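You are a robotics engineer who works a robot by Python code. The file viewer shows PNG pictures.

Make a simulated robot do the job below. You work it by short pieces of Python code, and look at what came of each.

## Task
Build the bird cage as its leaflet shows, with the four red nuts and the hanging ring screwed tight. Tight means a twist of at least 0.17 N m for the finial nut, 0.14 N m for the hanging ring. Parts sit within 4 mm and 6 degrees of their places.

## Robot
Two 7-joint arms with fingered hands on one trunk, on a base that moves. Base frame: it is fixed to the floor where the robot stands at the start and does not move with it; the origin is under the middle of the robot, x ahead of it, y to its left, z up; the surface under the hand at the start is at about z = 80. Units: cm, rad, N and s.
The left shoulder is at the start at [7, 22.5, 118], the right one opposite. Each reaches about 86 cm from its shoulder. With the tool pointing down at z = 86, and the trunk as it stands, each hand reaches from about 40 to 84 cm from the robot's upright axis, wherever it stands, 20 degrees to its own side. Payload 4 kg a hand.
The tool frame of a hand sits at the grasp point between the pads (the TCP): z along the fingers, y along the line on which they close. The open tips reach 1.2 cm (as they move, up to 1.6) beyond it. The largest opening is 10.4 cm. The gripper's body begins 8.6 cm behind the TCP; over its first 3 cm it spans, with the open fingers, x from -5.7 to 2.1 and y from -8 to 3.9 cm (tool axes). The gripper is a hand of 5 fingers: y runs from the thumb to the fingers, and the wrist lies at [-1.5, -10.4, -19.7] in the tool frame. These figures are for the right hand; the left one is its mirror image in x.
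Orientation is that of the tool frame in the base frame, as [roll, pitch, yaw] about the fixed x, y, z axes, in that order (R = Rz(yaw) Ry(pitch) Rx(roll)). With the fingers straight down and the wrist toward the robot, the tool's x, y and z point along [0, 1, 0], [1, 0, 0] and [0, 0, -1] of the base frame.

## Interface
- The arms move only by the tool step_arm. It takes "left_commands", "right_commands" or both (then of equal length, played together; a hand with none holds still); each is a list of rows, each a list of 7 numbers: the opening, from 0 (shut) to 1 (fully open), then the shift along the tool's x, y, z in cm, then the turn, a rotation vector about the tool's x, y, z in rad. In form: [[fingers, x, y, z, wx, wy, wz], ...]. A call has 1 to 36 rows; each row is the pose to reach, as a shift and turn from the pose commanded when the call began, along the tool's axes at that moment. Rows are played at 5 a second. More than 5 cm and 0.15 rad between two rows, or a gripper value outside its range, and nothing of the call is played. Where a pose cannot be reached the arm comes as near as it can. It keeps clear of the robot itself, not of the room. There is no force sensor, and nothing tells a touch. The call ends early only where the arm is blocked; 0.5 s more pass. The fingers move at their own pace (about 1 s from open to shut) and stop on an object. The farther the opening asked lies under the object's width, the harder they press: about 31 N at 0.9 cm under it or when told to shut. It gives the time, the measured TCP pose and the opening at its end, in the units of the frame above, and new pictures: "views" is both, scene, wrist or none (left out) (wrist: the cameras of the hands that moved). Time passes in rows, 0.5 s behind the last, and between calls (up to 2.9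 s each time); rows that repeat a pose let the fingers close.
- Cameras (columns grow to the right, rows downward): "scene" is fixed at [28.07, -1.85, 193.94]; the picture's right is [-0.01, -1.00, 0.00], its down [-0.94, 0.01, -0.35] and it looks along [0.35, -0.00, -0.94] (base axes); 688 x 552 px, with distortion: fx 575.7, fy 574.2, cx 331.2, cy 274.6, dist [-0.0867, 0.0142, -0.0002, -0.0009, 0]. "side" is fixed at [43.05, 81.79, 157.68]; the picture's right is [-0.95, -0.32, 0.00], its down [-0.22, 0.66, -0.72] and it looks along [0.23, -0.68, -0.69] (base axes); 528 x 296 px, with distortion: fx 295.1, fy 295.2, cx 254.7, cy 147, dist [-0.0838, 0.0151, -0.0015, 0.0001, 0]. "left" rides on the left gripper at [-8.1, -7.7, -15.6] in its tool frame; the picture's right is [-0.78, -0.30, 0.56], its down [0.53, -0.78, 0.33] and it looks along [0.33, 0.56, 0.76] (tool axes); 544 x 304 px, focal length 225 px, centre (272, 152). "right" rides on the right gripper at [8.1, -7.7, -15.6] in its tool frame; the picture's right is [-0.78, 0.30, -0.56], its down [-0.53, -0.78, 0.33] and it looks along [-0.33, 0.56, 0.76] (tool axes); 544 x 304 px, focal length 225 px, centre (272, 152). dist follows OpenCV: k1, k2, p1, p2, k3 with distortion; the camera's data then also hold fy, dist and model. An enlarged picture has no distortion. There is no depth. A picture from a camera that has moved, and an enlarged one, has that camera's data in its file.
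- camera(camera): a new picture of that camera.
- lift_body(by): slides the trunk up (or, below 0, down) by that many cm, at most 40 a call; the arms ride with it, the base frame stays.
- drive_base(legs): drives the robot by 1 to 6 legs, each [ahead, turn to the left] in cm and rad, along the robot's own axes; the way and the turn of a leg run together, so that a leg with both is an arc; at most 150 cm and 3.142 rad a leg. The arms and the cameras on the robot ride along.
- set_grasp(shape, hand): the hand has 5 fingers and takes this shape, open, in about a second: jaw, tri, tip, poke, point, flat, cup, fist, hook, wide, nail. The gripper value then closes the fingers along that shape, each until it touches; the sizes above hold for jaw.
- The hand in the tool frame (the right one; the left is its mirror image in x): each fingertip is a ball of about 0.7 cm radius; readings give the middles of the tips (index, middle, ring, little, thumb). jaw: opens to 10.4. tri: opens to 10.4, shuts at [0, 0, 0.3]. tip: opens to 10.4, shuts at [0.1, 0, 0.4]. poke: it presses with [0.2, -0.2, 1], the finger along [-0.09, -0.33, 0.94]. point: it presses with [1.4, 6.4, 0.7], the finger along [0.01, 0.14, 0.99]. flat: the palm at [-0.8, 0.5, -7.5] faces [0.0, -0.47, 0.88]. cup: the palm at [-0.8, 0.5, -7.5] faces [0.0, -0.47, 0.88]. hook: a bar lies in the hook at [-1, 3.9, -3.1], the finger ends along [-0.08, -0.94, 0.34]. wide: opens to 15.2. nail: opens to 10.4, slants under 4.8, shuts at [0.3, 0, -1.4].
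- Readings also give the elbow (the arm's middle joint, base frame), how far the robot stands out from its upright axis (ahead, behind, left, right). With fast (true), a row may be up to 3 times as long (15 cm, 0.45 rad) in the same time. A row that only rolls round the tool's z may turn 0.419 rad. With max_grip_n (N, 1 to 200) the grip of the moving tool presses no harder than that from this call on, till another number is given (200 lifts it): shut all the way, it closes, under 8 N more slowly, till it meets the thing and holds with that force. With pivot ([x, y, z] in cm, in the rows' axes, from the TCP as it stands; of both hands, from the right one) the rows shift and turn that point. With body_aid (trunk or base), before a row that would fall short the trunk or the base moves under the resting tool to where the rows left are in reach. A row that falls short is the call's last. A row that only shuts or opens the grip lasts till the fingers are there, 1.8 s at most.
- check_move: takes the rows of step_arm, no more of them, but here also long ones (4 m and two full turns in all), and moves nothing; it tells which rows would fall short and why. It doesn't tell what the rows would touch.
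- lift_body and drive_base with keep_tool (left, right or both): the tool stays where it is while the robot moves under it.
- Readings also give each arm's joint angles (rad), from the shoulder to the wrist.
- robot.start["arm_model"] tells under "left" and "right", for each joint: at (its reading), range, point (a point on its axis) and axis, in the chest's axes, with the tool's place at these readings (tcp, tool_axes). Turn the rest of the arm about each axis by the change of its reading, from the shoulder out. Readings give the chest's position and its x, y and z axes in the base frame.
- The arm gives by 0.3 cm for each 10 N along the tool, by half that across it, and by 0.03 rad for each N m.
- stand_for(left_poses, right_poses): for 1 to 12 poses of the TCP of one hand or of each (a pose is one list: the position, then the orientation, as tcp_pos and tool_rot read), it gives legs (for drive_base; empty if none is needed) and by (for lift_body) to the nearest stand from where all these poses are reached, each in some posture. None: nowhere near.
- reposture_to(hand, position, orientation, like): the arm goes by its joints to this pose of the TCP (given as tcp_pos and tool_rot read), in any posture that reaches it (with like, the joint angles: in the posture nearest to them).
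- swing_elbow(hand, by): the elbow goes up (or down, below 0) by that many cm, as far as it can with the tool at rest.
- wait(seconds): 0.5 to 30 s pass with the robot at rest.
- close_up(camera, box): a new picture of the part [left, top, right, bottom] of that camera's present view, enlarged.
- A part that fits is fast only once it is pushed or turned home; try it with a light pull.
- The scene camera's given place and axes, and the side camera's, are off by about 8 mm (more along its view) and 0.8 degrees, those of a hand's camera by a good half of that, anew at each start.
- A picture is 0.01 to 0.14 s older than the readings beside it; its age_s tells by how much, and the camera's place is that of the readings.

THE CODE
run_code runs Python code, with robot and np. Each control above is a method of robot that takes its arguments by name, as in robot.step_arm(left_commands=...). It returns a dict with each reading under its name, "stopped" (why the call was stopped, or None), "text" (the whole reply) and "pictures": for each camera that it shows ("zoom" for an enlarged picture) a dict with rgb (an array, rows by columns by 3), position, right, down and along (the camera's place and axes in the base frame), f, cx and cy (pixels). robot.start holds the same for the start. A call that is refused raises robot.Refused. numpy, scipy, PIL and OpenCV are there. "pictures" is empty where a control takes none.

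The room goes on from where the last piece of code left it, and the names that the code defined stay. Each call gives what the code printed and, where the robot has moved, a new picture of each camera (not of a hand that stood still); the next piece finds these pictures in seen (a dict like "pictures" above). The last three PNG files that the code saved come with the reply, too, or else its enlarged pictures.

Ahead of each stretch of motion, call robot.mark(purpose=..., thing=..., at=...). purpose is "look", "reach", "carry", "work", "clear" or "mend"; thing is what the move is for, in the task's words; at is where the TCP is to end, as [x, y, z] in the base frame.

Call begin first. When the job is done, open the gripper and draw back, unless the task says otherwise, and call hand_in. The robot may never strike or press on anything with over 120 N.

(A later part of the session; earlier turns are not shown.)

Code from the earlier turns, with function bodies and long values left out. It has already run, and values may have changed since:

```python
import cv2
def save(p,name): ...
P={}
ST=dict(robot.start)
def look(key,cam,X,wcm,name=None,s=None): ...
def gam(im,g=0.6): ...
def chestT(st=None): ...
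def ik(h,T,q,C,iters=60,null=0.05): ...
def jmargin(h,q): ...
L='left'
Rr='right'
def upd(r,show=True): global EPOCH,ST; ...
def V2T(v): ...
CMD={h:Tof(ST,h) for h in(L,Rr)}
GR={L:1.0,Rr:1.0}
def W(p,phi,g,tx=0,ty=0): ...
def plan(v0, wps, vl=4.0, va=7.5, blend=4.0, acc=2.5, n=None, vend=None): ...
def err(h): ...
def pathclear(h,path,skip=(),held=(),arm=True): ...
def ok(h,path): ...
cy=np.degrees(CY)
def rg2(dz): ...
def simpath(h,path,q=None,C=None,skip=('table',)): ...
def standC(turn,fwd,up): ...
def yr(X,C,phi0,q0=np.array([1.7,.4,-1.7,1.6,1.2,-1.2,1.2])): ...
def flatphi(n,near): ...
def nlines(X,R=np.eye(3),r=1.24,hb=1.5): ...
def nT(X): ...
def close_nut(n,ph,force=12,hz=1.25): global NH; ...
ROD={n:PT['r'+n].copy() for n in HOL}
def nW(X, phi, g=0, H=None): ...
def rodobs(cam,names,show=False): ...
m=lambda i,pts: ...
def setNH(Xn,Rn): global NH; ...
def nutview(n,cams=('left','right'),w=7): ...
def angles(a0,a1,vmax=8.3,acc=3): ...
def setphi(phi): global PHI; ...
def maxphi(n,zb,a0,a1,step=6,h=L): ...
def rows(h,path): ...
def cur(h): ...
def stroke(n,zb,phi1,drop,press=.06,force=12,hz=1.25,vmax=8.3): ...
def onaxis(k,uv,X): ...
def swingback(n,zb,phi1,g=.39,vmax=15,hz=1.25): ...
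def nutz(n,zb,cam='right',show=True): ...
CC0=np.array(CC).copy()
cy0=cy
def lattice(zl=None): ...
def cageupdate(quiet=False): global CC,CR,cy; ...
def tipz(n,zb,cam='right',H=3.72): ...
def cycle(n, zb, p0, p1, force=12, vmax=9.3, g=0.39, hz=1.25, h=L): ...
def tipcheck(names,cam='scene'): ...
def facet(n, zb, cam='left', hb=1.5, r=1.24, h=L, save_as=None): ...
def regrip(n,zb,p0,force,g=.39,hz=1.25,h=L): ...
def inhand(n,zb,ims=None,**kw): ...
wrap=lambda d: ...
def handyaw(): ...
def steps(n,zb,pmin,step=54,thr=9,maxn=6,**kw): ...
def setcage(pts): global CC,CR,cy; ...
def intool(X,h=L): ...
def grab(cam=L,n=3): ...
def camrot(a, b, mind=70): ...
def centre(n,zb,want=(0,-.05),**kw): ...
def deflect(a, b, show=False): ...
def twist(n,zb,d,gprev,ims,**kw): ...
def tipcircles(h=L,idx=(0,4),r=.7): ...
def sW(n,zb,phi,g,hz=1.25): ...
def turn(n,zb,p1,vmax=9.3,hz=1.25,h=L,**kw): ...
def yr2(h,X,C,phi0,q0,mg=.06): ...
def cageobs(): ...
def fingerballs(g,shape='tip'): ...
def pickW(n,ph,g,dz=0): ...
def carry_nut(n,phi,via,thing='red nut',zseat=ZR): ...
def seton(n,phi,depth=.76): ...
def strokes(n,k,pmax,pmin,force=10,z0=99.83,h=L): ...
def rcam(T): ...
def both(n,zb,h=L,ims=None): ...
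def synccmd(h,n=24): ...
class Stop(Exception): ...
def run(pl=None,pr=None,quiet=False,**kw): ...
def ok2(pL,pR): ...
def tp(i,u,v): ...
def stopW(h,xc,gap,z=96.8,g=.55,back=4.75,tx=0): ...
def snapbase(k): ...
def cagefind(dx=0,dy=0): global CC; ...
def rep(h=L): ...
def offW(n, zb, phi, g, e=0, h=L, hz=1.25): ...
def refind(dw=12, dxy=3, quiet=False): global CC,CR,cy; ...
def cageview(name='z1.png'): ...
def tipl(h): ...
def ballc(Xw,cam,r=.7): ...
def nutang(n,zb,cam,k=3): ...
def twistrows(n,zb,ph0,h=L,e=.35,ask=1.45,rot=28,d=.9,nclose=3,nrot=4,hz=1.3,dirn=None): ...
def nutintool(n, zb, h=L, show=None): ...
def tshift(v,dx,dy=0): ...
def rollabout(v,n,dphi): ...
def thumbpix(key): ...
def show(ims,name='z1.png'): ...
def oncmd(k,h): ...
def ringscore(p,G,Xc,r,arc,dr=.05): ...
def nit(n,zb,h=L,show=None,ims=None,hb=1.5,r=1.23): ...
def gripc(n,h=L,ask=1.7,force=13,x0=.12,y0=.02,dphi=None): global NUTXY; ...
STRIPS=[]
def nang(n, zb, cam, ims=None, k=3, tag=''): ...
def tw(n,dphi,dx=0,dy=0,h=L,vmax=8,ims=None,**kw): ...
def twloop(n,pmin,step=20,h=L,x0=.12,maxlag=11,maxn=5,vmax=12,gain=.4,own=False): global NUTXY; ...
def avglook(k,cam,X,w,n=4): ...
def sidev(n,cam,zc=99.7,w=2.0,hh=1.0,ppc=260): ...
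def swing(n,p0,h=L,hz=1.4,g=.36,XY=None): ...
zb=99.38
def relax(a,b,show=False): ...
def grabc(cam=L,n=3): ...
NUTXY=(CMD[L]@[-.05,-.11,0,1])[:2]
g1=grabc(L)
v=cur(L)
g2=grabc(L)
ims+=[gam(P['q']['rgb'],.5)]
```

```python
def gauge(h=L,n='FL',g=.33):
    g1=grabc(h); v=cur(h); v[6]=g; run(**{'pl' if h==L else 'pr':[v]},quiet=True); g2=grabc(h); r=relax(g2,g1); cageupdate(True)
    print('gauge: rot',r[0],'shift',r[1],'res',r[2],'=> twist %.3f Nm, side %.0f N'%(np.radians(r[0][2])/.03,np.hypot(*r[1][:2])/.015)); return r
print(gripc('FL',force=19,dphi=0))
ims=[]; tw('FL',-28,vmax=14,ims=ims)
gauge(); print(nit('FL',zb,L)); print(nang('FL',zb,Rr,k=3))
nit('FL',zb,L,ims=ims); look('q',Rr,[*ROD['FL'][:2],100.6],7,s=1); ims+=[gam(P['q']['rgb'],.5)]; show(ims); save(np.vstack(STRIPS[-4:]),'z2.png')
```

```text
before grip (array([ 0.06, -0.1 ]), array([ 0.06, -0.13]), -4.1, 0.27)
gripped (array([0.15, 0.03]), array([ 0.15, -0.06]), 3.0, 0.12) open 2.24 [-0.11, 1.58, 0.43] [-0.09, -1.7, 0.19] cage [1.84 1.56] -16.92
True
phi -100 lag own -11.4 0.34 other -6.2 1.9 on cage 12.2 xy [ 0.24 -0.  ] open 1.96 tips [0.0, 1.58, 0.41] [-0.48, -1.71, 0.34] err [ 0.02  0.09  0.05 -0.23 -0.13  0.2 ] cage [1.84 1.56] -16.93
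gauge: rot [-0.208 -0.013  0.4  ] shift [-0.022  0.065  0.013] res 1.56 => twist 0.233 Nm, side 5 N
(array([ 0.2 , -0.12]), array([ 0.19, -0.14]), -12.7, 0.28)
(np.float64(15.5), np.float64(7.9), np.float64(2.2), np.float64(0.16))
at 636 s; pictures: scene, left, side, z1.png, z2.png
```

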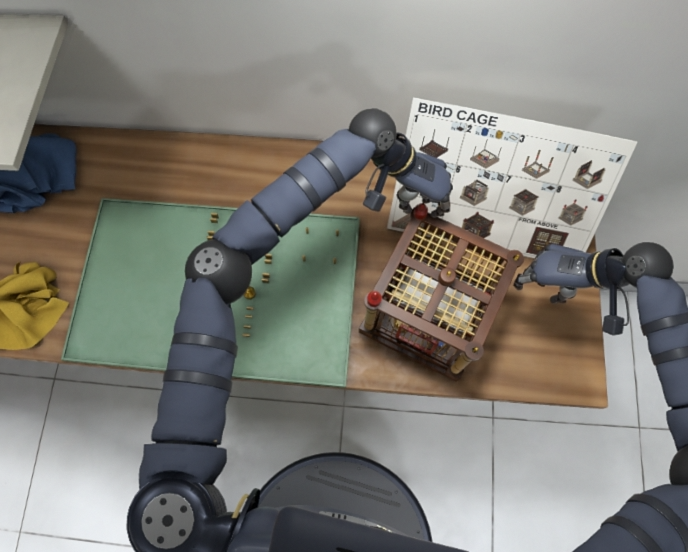

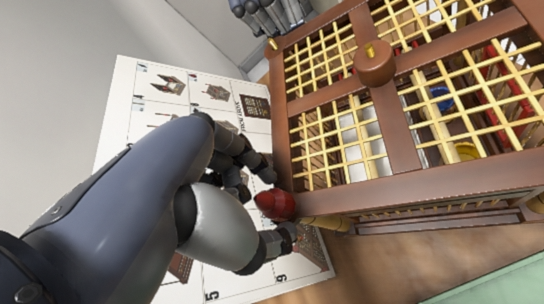

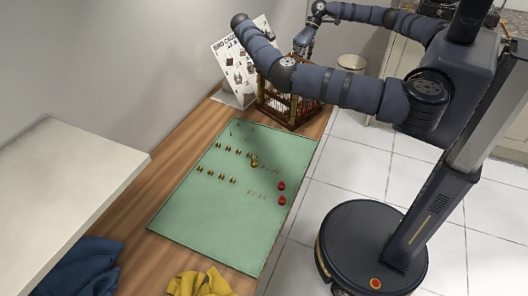

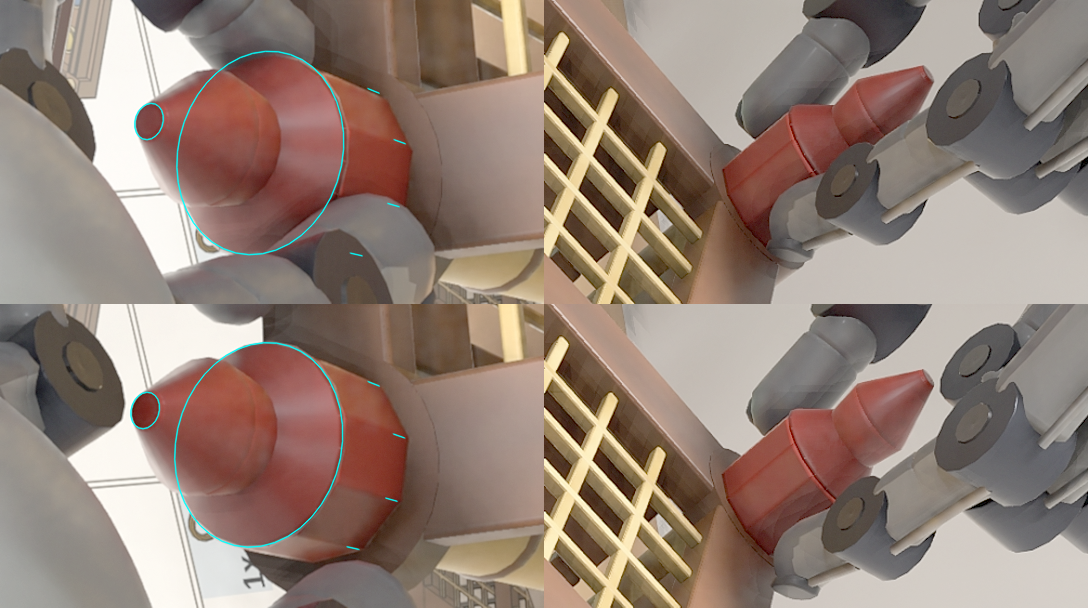

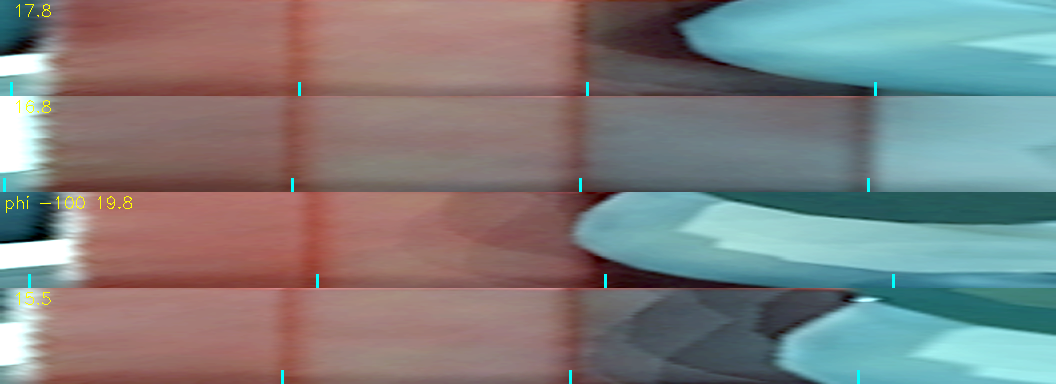

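```python
cageobs(); TIGHT={'FL':.233}
def prange(h,n,z=100.8,ph0=-60):
    q0=np.array(ST[h+'_joint angles']); c=cur(h); tgt=W([*ROD[n][:2],z],ph0,.36)
    q0,w,e_,dq=simpath(h,plan(c,[c+[0,0,5,0,0,0,0],tgt+[0,0,5,0,0,0,0],tgt]),q0); out=[]
    for s in(1,-1):
        q=q0.copy(); a=ph0
        while abs(a-ph0)<300:
            q2,er,ps=ik(h,V2T(W([*ROD[n][:2],z],a+s*6,.36)),q,chestT(),40)
            if er>.05 or jmargin(h,q2)[0]<.03: break
            q=q2; a+=s*6
        out.append(a)
    return out
for n in('NL','NR','FR','C'): print(n,prange(L,n,100.8 if n!='C' else 104))
c=cur(L)
for ph in(0,15,30):
    t=tshift(W([*ROD['NL'][:2],99.40+1.42],ph,.36),.05,.11); pL=plan(c,[c+[0,0,5,0,0,0,0],t+[0,0,5,0,0,0,0],t+[0,0,2.6,0,0,0,0]],blend=[2,2]); print(ph); pathclear(L,pL[3:-3],skip=['table']); print(simpath(L,pL),ok(L,pL))
```

```text
NL [102, -252]
NR [54, -228]
FR [6, -108]
C [84, -174]
0
rows 12 hand (1.2, 'cnutNL', 57, 10) arm (18.0, 'cnutNL', 0, 6) held (99,)
(array([ 1.91 ,  0.506, -1.743,  2.115,  1.209, -1.621,  1.898]), (np.float64(0.35), 6, 15), np.float64(0.0), np.float64(0.22)) True
15
rows 14 hand (1.4, 'cnutNL', 57, 12) arm (17.9, 'cnutNL', 0, 7) held (99,)
(array([ 2.012,  0.397, -1.852,  2.042,  1.35 , -1.659,  2.156]), (np.float64(0.29), 6, 17), np.float64(0.0), np.float64(0.22)) True
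30
rows 16 hand (1.6, 'cnutNL', 57, 14) arm (17.8, 'cnutNL', 0, 7) held (99,)
(array([ 2.093,  0.291, -1.948,  1.948,  1.52 , -1.672,  2.371]), (np.float64(0.27), 6, 18), np.float64(0.0), np.float64(0.22)) True
at 636 s; pictures: scene, side
```

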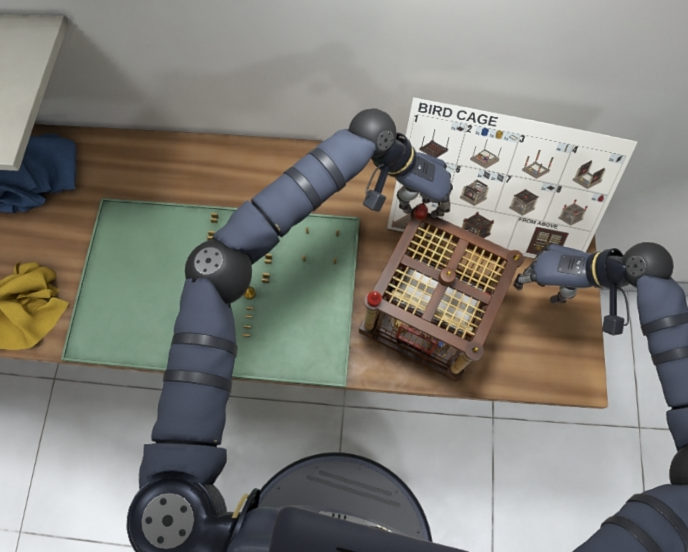

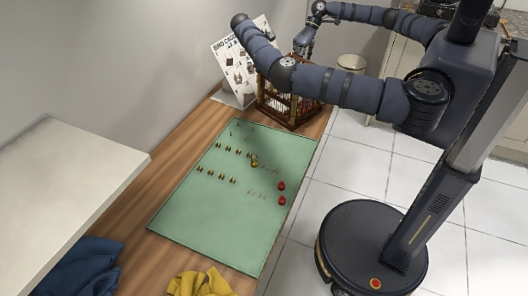

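```python
zb=99.40; c=cur(L); t=tshift(W([*ROD['NL'][:2],zb+1.42],15,.38),.05,.11)
pL=plan(c,[c+[0,0,5.2,0,0,0,0],t+[0,0,5.2,0,0,0,0],t],blend=[2,2]); pathclear(L,pL[3:-5],skip=['table'])
if ok(L,pL):
    robot.mark(purpose='reach',thing='red finial nut (near left)',at=[float(x) for x in t[:3].round(1)]); run(pL)
cageupdate(); ims=[]; print(nit('NL',zb,L,ims=ims)); ims.append(cv2.resize(sidev('NL',L),(544,304))); show(ims)
```

```text
rows 12 hand (1.6, 'cnutNL', 57, 11) arm (18.1, 'cnutNL', 0, 6) held (99,)
left t=640.4 tcp [ 58.61  -8.49 100.86  15.08   0.15   0.11] err [-0.18 -0.06  0.04  0.07  0.17  0.08] open 3.96 elbow [54.92, 19.18, 129.76] q [1.972, 0.382, -1.894, 2.051, 1.304, -1.632, 2.199] chest z 117.82
cage step [ 0.   -0.01  0.  ] total [1.85 1.56] -16.93 score 21.5
(array([-0.24, -0.23]), array([-0.27, -0.26]), 9.4, 0.37)
NL left elev 57.6 dist 19.2
at 640 s; pictures: scene, left, side, z1.png
```

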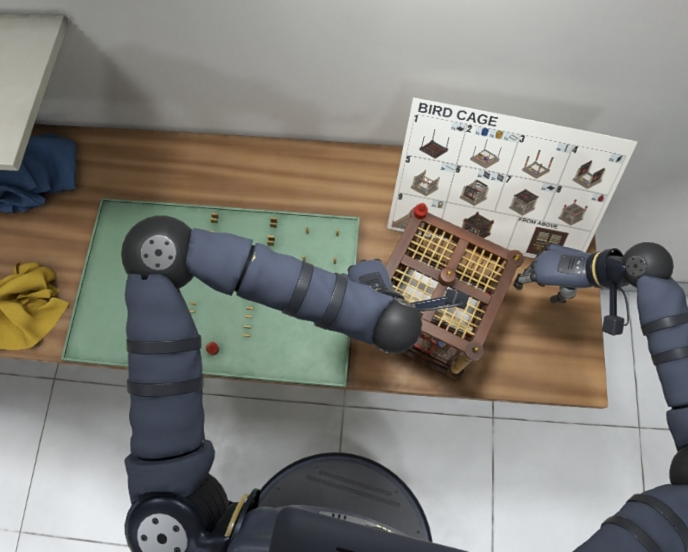

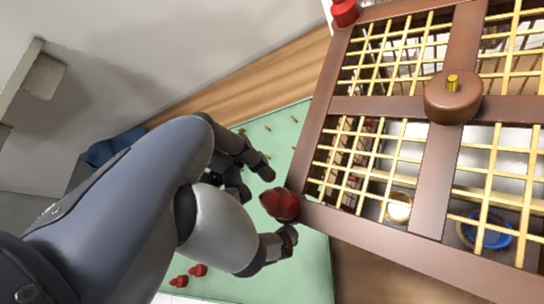

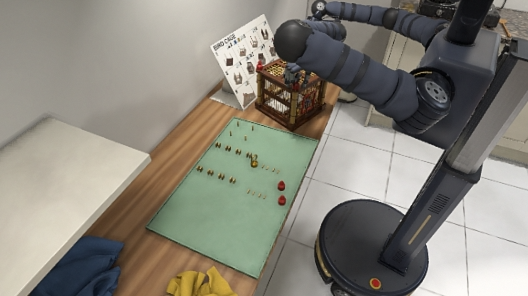

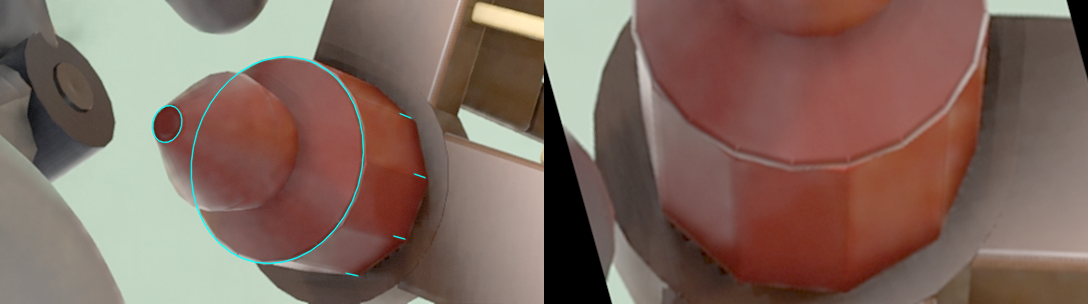

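```python
def tw2(n,dphi,dx=0,dy=0,h=L,vmax=14,ims=None,**kw):
    global NUTXY
    c=cur(h); A=angles(0,dphi,vmax,1.5); p=[tshift(rollabout(c,n,a),dx*a/dphi,dy*a/dphi) for a in A]
    if not ok(h,p): raise Stop('out of reach')
    run(**{'pl' if h==L else 'pr':p},quiet=True,**kw); NUTXY=(CMD[h]@[-.05*(1 if h==L else -1),-.11,0,1])[:2]; cageupdate(True); x=nit(n,zb,h,ims=ims)
    print('phi %.0f'%cur(h)[3],'lag',x[2],x[3],'xy',x[0],'open',ST[h+'_opening'],'tips',ST[h+'_fingertips'][0],ST[h+'_fingertips'][4],'err',err(h).round(2),'cage',(CC-CC0)[:2].round(2),round(cy-cy0,2)); return x
def loop2(n,pmin,step=27,h=L,x0=.12,y0=-.02,maxlag=12,maxn=9,gain=.45,name='z1.png'):
    ims=[]; q=nit(n,zb,h); res='range'; tot=0
    for k in range(maxn):
        if cur(h)[3]-step<pmin-.01: break
        dx=float(np.clip((q[0][0]-x0)*gain,-.12,.12)); dy=float(np.clip((q[0][1]-y0)*gain,-.08,.08)); c0=ROD[n].copy(); prev=q[2]
        q=tw2(n,-step,dx=dx if abs(dx)>.02 else 0,dy=dy if abs(dy)>.03 else 0,h=h,ims=ims); lag=(q[2]-prev+4.5)%36-4.5; mv=np.linalg.norm(ROD[n]-c0); tot+=step-lag; print('   step lag %.1f'%lag,'cage moved %.2f'%mv)
        if lag>maxlag or mv>.12 or abs(q[0][0]-x0)>.3: res='stop'; break
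    if ims: show(ims[-4:])
    print(res,'turned',round(tot)); return res,tot
robot.mark(purpose='work',thing='red finial nut (near left)',at=[float(x) for x in cur(L)[:3].round(1)])
if gripc('NL',force=13): loop2('NL',-200,maxn=4)
```

```text
before grip (array([-0.24, -0.23]), array([-0.27, -0.26]), 9.2, 0.36)
gripped (array([ 0.04, -0.01]), array([ 0.05, -0.07]), 0.8, 0.25) open 2.14 [0.01, 1.66, 0.47] [-0.23, -1.85, 0.22] cage [1.84 1.56] -16.93
phi -4 lag -5.3 0.34 xy [ 0.22 -0.11] open 2.07 tips [0.04, 1.46, 0.26] [-0.34, -1.75, 0.32] err [-0.09  0.02 -0.02  0.22 -0.16  0.06] cage [1.84 1.56] -16.93
   step lag 30.8 cage moved 0.00
stop turned -4
at 644 s; pictures: scene, left, side, z1.png
```

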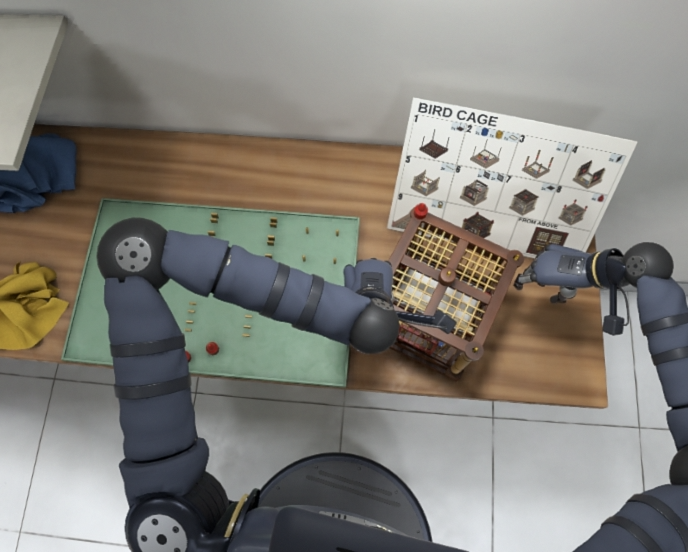

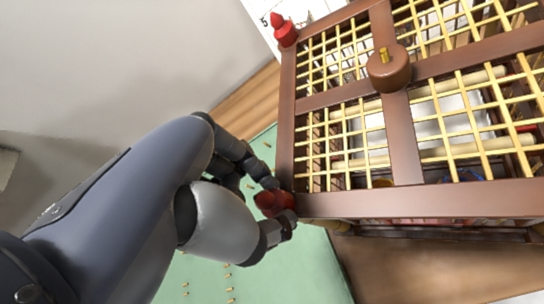

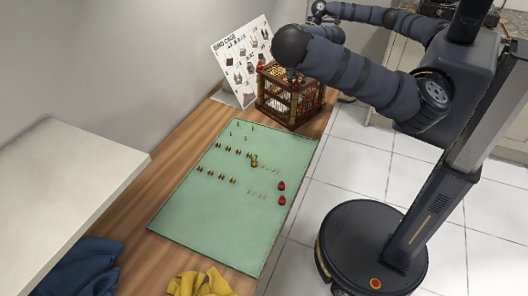

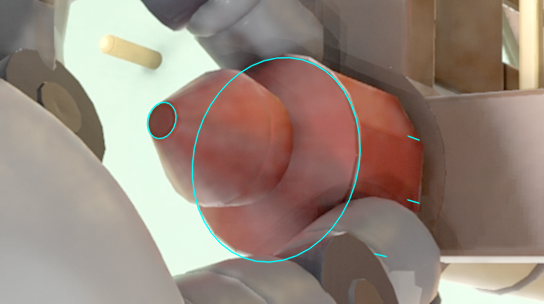

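```python
v=tshift(cur(L),.05,-.04); run([v,v,v],quiet=True,max_grip_n=19); NUTXY=(CMD[L]@[-.05,-.11,0,1])[:2]; print(nit('NL',zb,L),ST['left_opening'])
loop2('NL',-200,step=18,maxn=1)
```

```text
(array([ 0.24, -0.06]), array([ 0.21, -0.08]), -6.8, 0.3) 2.02
phi -22 lag 7.8 0.35 xy [ 0.04 -0.01] open 2.08 tips [-0.06, 1.55, 0.44] [-0.06, -1.66, 0.32] err [ 0.11  0.04  0.06  0.28 -0.07  0.53] cage [1.84 1.56] -16.93
   step lag 13.6 cage moved 0.00
stop turned 4
at 646 s; pictures: scene, left, side, z1.png
```

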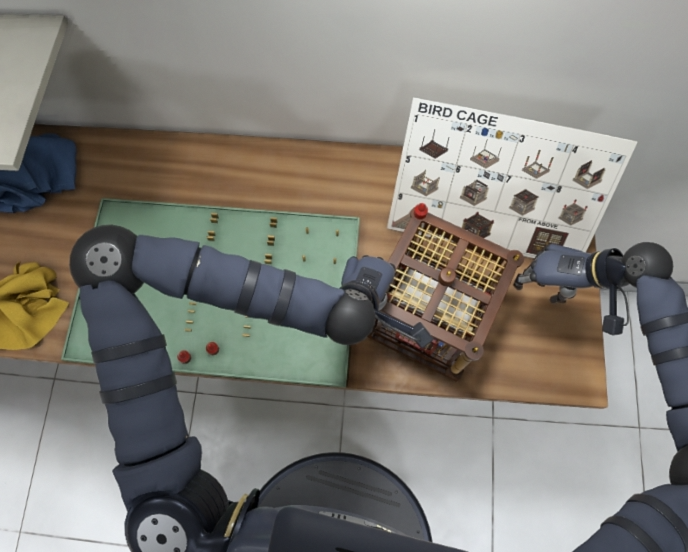

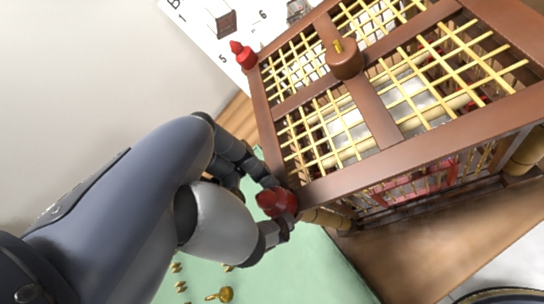

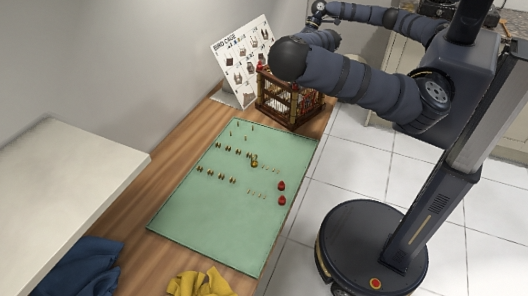

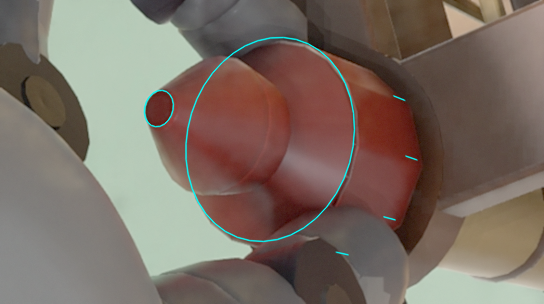

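```python
loop2('NL',-200,step=20,maxn=1)
```

```text
phi -42 lag -12.6 0.43 xy [ 0.71 -0.01] open 2.0 tips [-0.12, 1.43, 0.36] [0.14, -1.54, 0.15] err [-0.2  -0.11 -0.03 -0.06 -0.07 -0.27] cage [1.84 1.74] -17.64
   step lag 15.6 cage moved 0.28
stop turned 4
at 647 s; pictures: scene, left, side, z1.png
```

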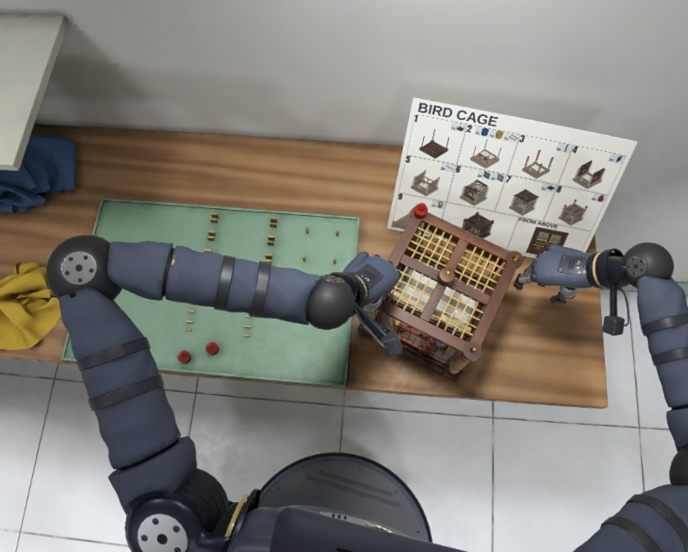

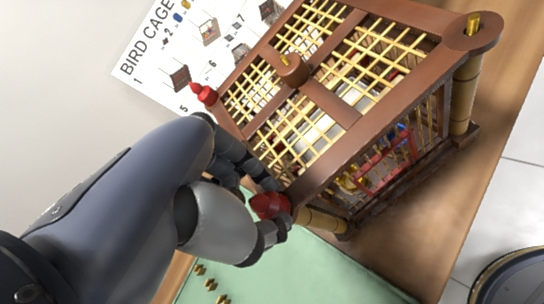

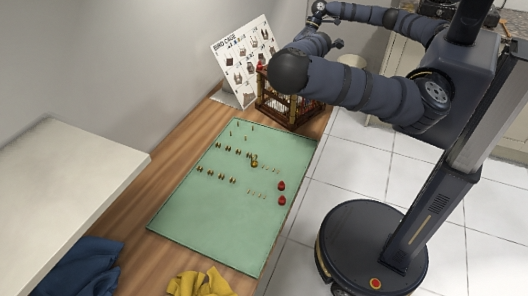

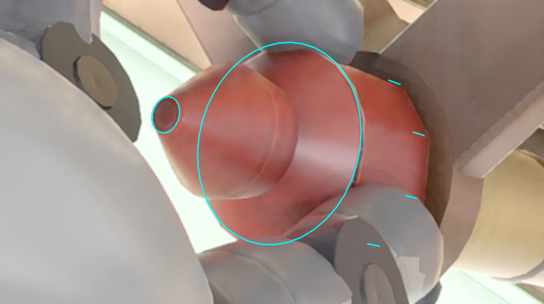

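```python
gauge(L,'NL',.35); q0=nit('NL',zb,L); print(q0,'abs',(q0[2]+18+cur(L)[3]-cy)%36,'cage',(CC-CC0)[:2].round(2),round(cy-cy0,2))
ims=[]; nit('NL',zb,L,ims=ims); show(ims)
```

```text
gauge: rot [-0.186  0.032 -0.312] shift [-0.217 -0.181  0.028] res 1.49 => twist -0.182 Nm, side 19 N
(array([ 0.44, -0.12]), array([ 0.44, -0.12]), -11.2, 0.38) abs 29.96204188496858 cage [1.84 1.74] -17.65
at 648 s; pictures: scene, left, side, z1.png
```

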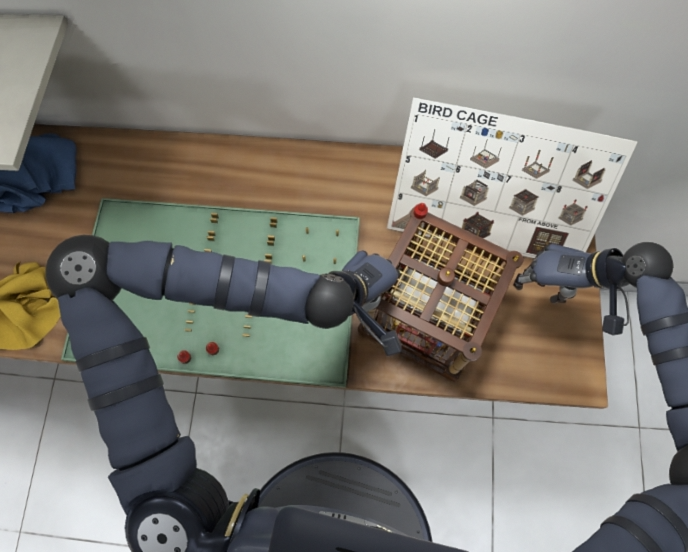

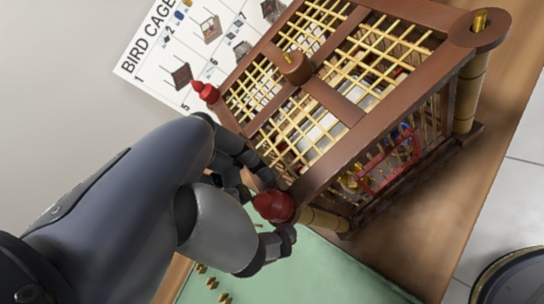

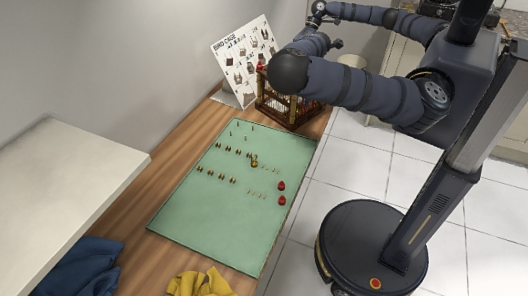

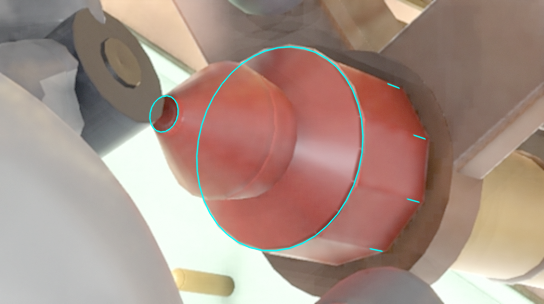

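```python
def absang(n,h=L,k=3):
    qs=[nit(n,zb,h) for _ in range(k)]; z=np.mean([q[3]*np.exp(10j*np.radians(q[2])) for q in qs]); lag=np.degrees(np.angle(z))/10
    return round(float(lag),1),round(float((lag+18+cur(h)[3]-cy)%36),1),round(float(abs(z)),2)
def tighten(n,h=L,force=19,tw_=22,x0=.10,ask=1.7,dx=0):
    a0=absang(n,h); print('nut before',a0)
    if not gripc(n,h,ask=ask,force=force,x0=x0,y0=.0,dphi=a0[0]): print('grip off'); return
    ims=[]; tw2(n,-tw_,dx=dx,h=h,vmax=12,ims=ims); r=gauge(h,n,.34); a1=absang(n,h); adv=(a0[1]-a1[1]+6)%36-6; print('nut after',a1,'advance %.1f'%adv); nit(n,zb,h,ims=ims); show(ims)
    return np.radians(r[0][2])/.03,adv
print(tighten('NL'))
```

```text
nut before (-11.2, 29.9, 0.38)
before grip (array([ 0.44, -0.12]), array([ 0.44, -0.12]), -11.2, 0.38)
Traceback (most recent call last):
  File "code295", line 9, in <module>
    print(tighten('NL'))
          ~~~~~~~^^^^^^
  File "code295", line 6, in tighten
    if not gripc(n,h,ask=ask,force=force,x0=x0,y0=.0,dphi=a0[0]): print('grip off'); return
           ~~~~~^^^^^^^^^^^^^^^^^^^^^^^^^^^^^^^^^^^^^^^^^^^^^^^^
  File "code269", line 7, in gripc
    run(**{'pl' if h==L else 'pr':pre+[w]*4},quiet=True,max_grip_n=force); NUTXY=(CMD[h]@[-.05*(1 if h==L else -1),-.11,0,1])[:2]; q=nit(n,zb,h); cageupdate(True)
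    ~~~^^^^^^^^^^^^^^^^^^^^^^^^^^^^^^^^^^^^^^^^^^^^^^^^^^^^^^^^^^^^^^^^^^
  File "code223", line 6, in run
    r=upd(robot.step_arm(**{h+'_commands':rows(h,p[i:i+36]) for h,p in ps.items()},**kw))
          ~~~~~~~~~~~~~~^^^^^^^^^^^^^^^^^^^^^^^^^^^^^^^^^^^^^^^^^^^^^^^^^^^^^^^^^^^^^^^^
Refused: row 1 steps farther than a row can; nothing moved
at 648 s; pictures: scene, side, 4089_zoom.png, 4090_zoom.png, 4091_zoom.png
```

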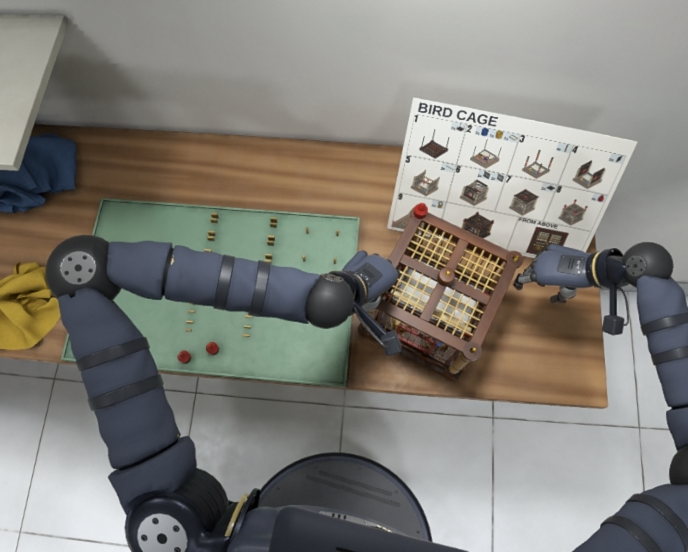

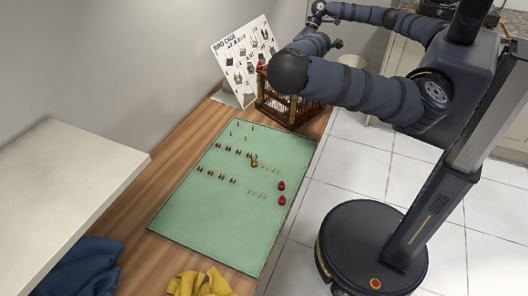

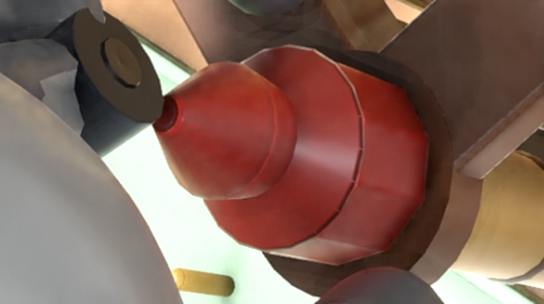

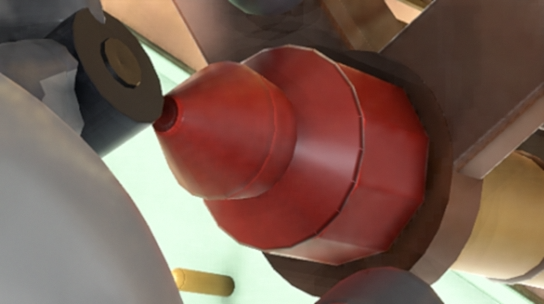

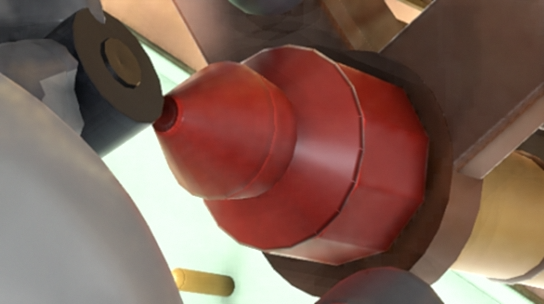

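```python
def gripc(n,h=L,ask=1.7,force=13,x0=.12,y0=.02,dphi=None,hold=4):
    global NUTXY
    q=nit(n,zb,h); dx,dy=q[0][0]-x0,q[0][1]-y0; print('before grip',q)
    if max(abs(dx),abs(dy))>.7: print('far off'); return False
    c=cur(h); v=tshift(c,dx*.9,dy*.9); NUTXY=(V2T(v)@[-.05*(1 if h==L else -1),-.11,0,1])[:2]; dp=q[2]*(q[3]>.1) if dphi is None else dphi; v=rollabout(v,n,dp); w=v.copy(); w[6]=ask/10.4
    k=int(np.ceil(abs(dp)/8)); pre=[c+(v-c)*(i+1)/k for i in range(k-1)]+([v] if max(abs(dx),abs(dy))>.2 else [])
    run(**{'pl' if h==L else 'pr':pre+[w]*hold},quiet=True,max_grip_n=force); q=nit(n,zb,h); cageupdate(True)
    print('gripped',q,'open',ST[h+'_opening'],ST[h+'_fingertips'][0],ST[h+'_fingertips'][4],'cage',(CC-CC0)[:2].round(2),round(cy-cy0,2)); return abs(q[0][0]-x0)<.22 and ST[h+'_opening']>ask-.05
print(tighten('NL'))
```

```text
nut before (-11.3, 29.9, 0.38)
before grip (array([ 0.44, -0.12]), array([ 0.44, -0.11]), -11.2, 0.38)
gripped (array([ 0.18, -0.11]), array([ 0.15, -0.13]), 4.0, 0.16) open 1.85 [-0.14, 1.61, 0.43] [-0.06, -1.87, 0.35] cage [1.84 1.74] -17.64
phi -75 lag -10.9 0.28 xy [ 0.12 -0.08] open 2.02 tips [0.05, 1.62, 0.42] [-0.29, -1.69, 0.34] err [-0.13 -0.02 -0.09  0.14  0.04  0.25] cage [1.84 1.74] -17.65
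gauge: rot [0.057 0.164 0.281] shift [0.092 0.013 0.022] res 0.62 => twist 0.163 Nm, side 6 N
nut after (-14.0, 29.8, 0.31) advance 0.1
(np.float64(0.16347917327013556), 0.09999999999999787)
at 654 s; pictures: scene, left, side, z1.png
```

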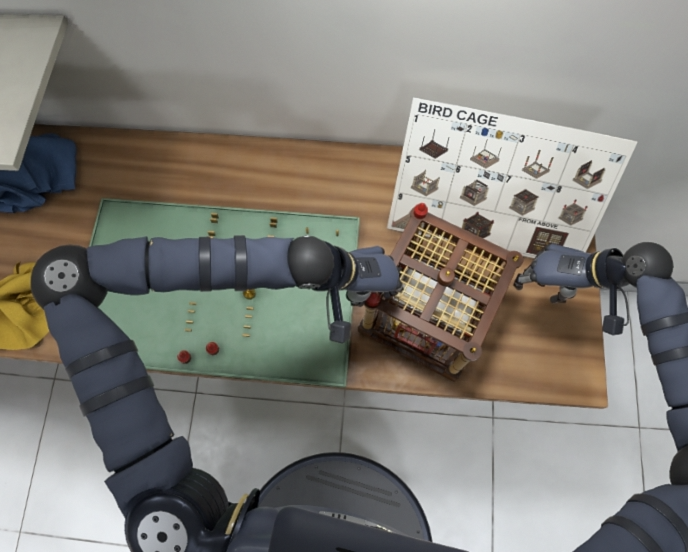

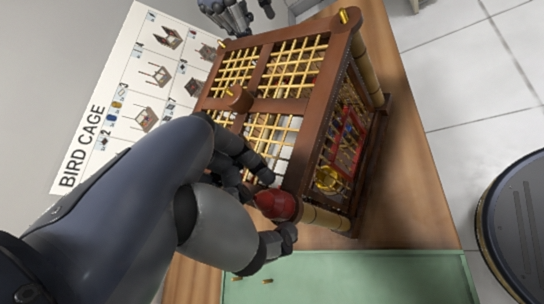

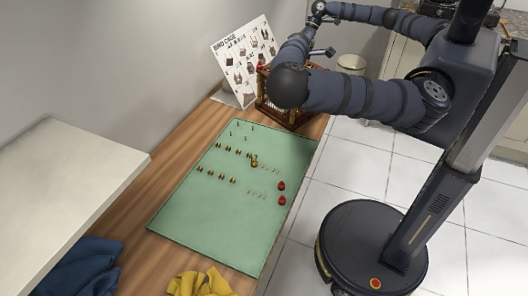

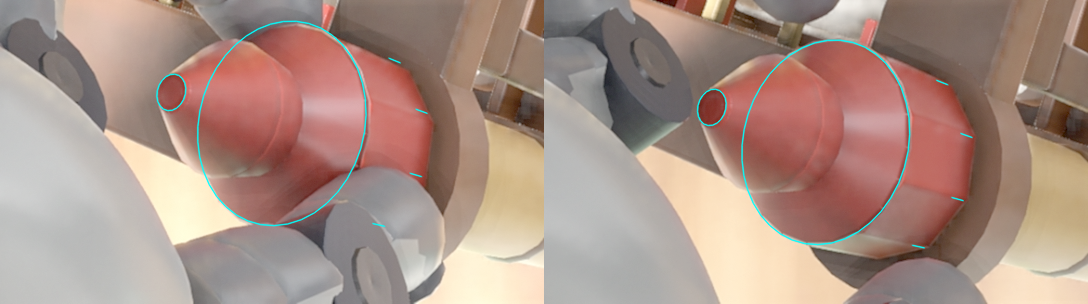

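```python
print(tighten('NL',force=24,tw_=25,ask=1.6))
```

```text
nut before (-14.1, 29.8, 0.31)
before grip (array([ 0.22, -0.12]), array([ 0.21, -0.13]), -14.1, 0.31)
gripped (array([ 0.13, -0.01]), array([ 0.12, -0.03]), 6.2, 0.26) open 1.98 [-0.26, 1.44, 0.3] [-0.01, -1.64, 0.2] cage [1.84 1.74] -17.64
phi -114 lag -13.1 0.42 xy [ 0.01 -0.02] open 2.01 tips [-0.02, 1.6, 0.4] [-0.52, -1.61, 0.11] err [ 0.16 -0.03 -0.04  0.03 -0.01  0.51] cage [1.83 1.74] -17.62
gauge: rot [-0.127 -0.061  0.116] shift [ 0.075 -0.006  0.024] res 0.48 => twist 0.067 Nm, side 5 N
nut after (-11.2, 29.6, 0.39) advance 0.2
(np.float64(0.06748606441044741), 0.1999999999999993)
at 658 s; pictures: scene, left, side, z1.png
```

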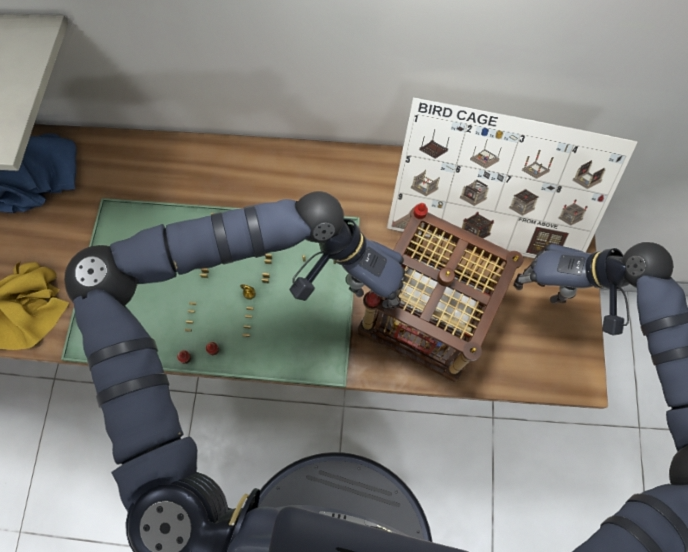

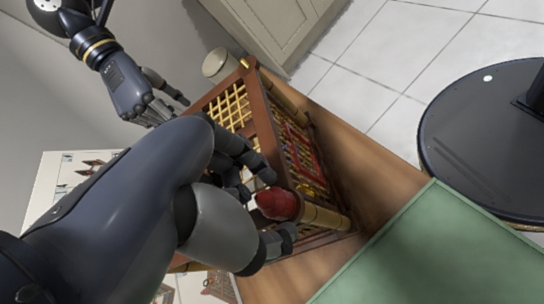

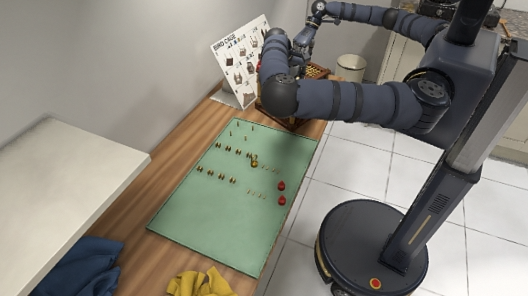

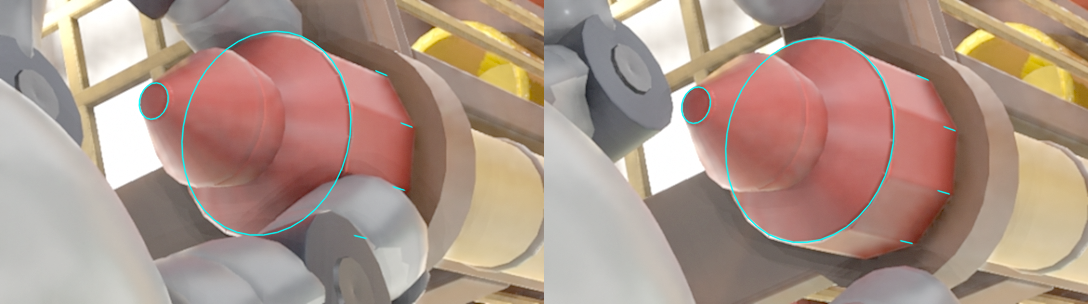

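```python
print(err(L).round(2))
def tighten(n,h=L,force=19,tw_=22,x0=.10,ask=1.7,dx=0,lag0=0,vmax=12):
    a0=absang(n,h); print('nut before',a0)
    if not gripc(n,h,ask=ask,force=force,x0=x0,y0=.0,dphi=float(wrap(a0[0]-lag0))): print('grip off'); return
    ims=[]; tw2(n,-tw_,dx=dx,h=h,vmax=vmax,ims=ims); r=gauge(h,n,.34); print('err free',err(h).round(2)); a1=absang(n,h); adv=(a0[1]-a1[1]+6)%36-6; print('nut after',a1,'advance %.1f'%adv); nit(n,zb,h,ims=ims); show(ims)
    return np.radians(r[0][2])/.03,adv
print(tighten('NL',force=19,tw_=26,lag0=-10,vmax=14,x0=.14))
```

```text
[ 0.13 -0.06 -0.06  0.16 -0.01  0.39]
nut before (-11.2, 29.6, 0.4)
before grip (array([ 0.12, -0.07]), array([ 0.11, -0.09]), -11.1, 0.4)
gripped (array([ 0.52, -0.02]), array([ 0.52, -0.04]), -9.4, 0.56) open 2.21 [-0.35, 1.52, 0.35] [-0.11, -1.56, 0.18] cage [1.96 1.69] -17.97
grip off
None
at 660 s; pictures: scene, left, side, 4157_zoom.png, 4160_zoom.png, 4162_zoom.png
```

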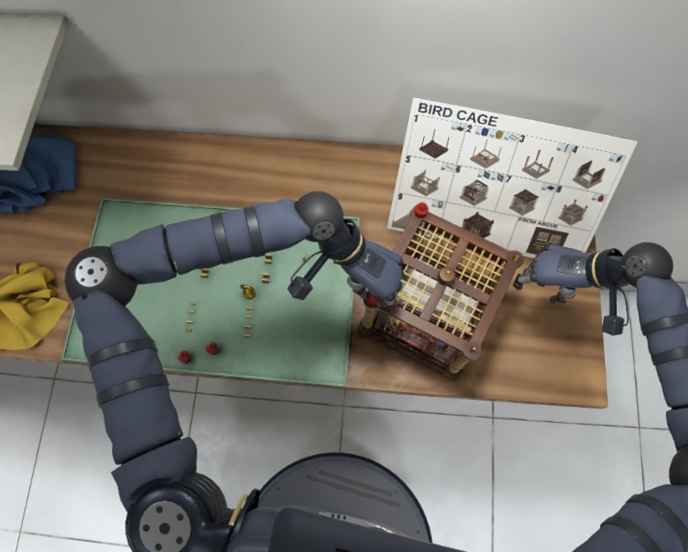

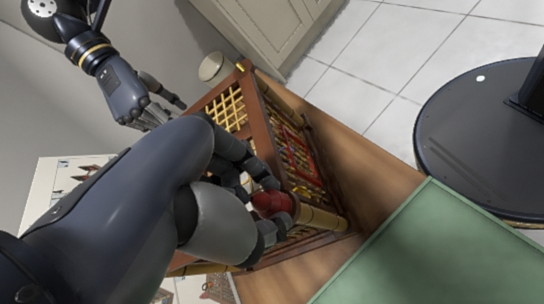

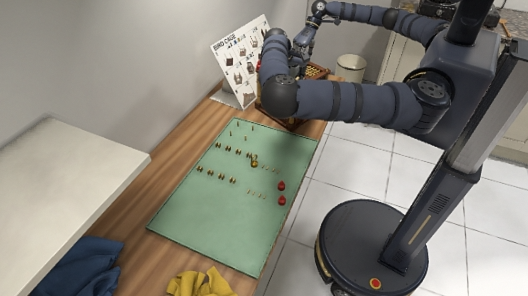

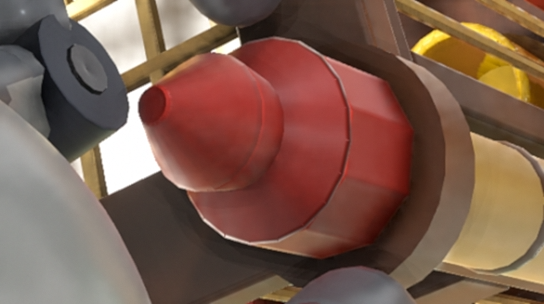

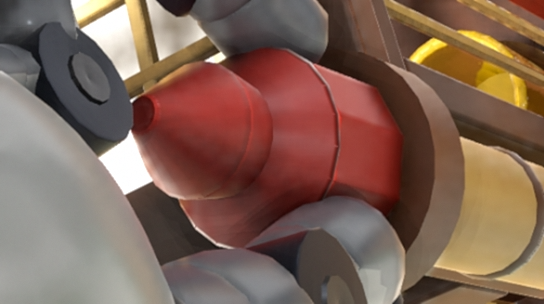

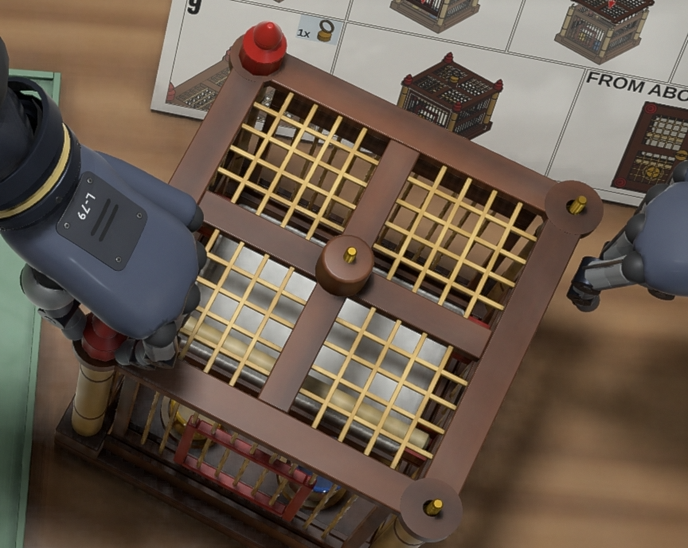

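```python
c=cur(L); o=c.copy(); o[6]=.36; u=o.copy(); u[2]+=2.2; u[6]=.6
robot.mark(purpose='mend',thing='red finial nut (near left)',at=[float(x) for x in u[:3].round(1)])
run([o,(o+u)/2,u],quiet=True)
r=upd(robot.set_grasp(shape='tri',hand='left')); GR[L]=1; print(r['text'][:900]); print(ST['left_fingertips'])
cageupdate()
```

```text
time_s: 662.4
left_tcp_pos: [58.76, -8.43, 103.04]
left_tool_rot: [-3.139, 0.001, -0.444]
left_opening: 9.56
left_shape: tri
left_fingertips: [[-0.77, 5.58, 0.43], [0.96, 5.5, 0.37], [2.52, -0.65, -5.66], [3.64, -0.83, -6.28], [0.01, -5.92, 0.24]]
left_joint angles: [1.761, 0.728, -1.682, 1.749, 2.168, -1.086, -0.817]
left_elbow: [54.57, 29.93, 122.84]
right_tcp_pos: [61.41, -39.17, 95.03]
right_tool_rot: [3.141, -0.004, 2.742]
right_opening: 5.28
right_shape: tip
right_fingertips: [[-0.02, 3.31, 0.39], [-0.91, -0.4, -4.71], [-2.55, -0.76, -5.66], [-3.6, -0.86, -6.29], [0.02, -3.31, 0.29]]
right_joint angles: [1.354, 0.771, -1.307, 1.285, 1.943, -1.286, -1.047]
right_elbow: [27.92, -53.39, 113.27]
trunk travel left (down, up): [-67.4, 26.6]
robot x, y, heading: [10.58, -1.68, -0.303]
stands out: [65.8, 27.0, 49.9, 51.4]
chest position: [10.85, -1.62, 118.15]
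chest axes: [[0.955, -0.2965,
[[-0.77, 5.58, 0.43], [0.96, 5.5, 0.37], [2.52, -0.65, -5.66], [3.64, -0.83, -6.28], [0.01, -5.92, 0.24]]
cage step [ 0.01 -0.01 -0.02] total [1.97 1.69] -17.98 score 21.3
at 663 s; pictures: scene, left, side, 4167_zoom.png
```

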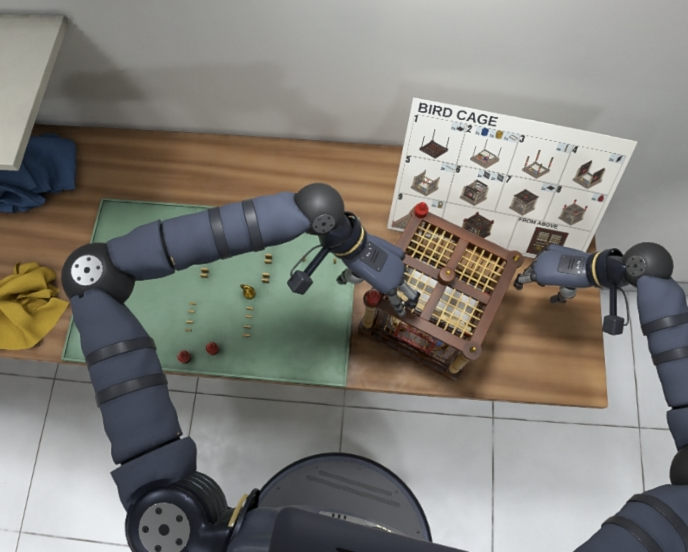

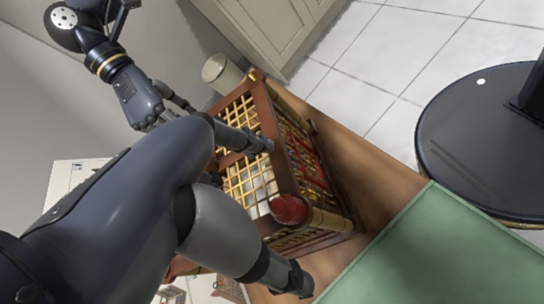

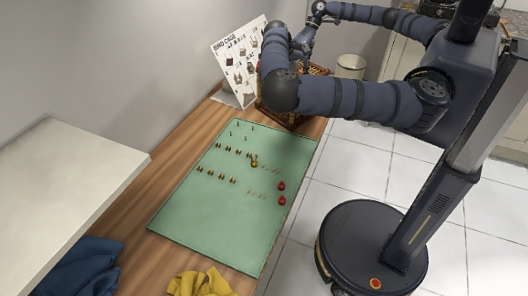

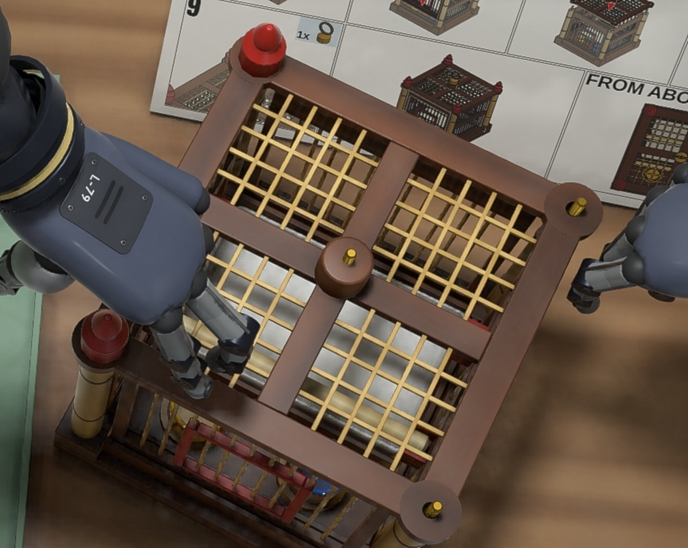

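```python
c=cur(L); NUTXY=ROD['NL'][:2]+(NUTXY-ROD['NL'][:2]); q=nit('NL',zb,L); print(q)
t=tshift(c,(q[0][0]-.16)*.8,(q[0][1]-.05)*.8); NUTXY=(V2T(t)@[-.05,-.11,0,1])[:2]; t=rollabout(t,'NL',-10); t[2]=zb+1.42; t[6]=.38
robot.mark(purpose='work',thing='red finial nut (near left)',at=[float(x) for x in t[:3].round(1)])
run(plan(c,[t],n=5)); print(ST['left_fingertips'],absang('NL'),nit('NL',zb,L,show='z1.png'))
```

```text
(array([ 0.42, -0.11]), array([ 0.42, -0.13]), -10.8, 0.34)
left t=666.8 tcp [  59.01   -8.47  100.69 -125.52    0.09   -0.06] err [ 0.03 -0.06 -0.13  0.11 -0.01  0.08] open 4.37 elbow [55.66, 28.15, 120.7] q [1.686, 0.684, -1.655, 1.669, 2.197, -1.176, -1.021] chest z 118.15
[[-0.84, 2.63, 0.37], [0.91, 2.79, 0.45], [2.52, -0.65, -5.66], [3.64, -0.83, -6.28], [0.01, -2.87, 0.28]] (0.0, 29.9, 0.33) (array([ 0.25, -0.05]), array([ 0.23, -0.06]), -0.2, 0.33)
at 667 s; pictures: scene, left, side, z1.png
```

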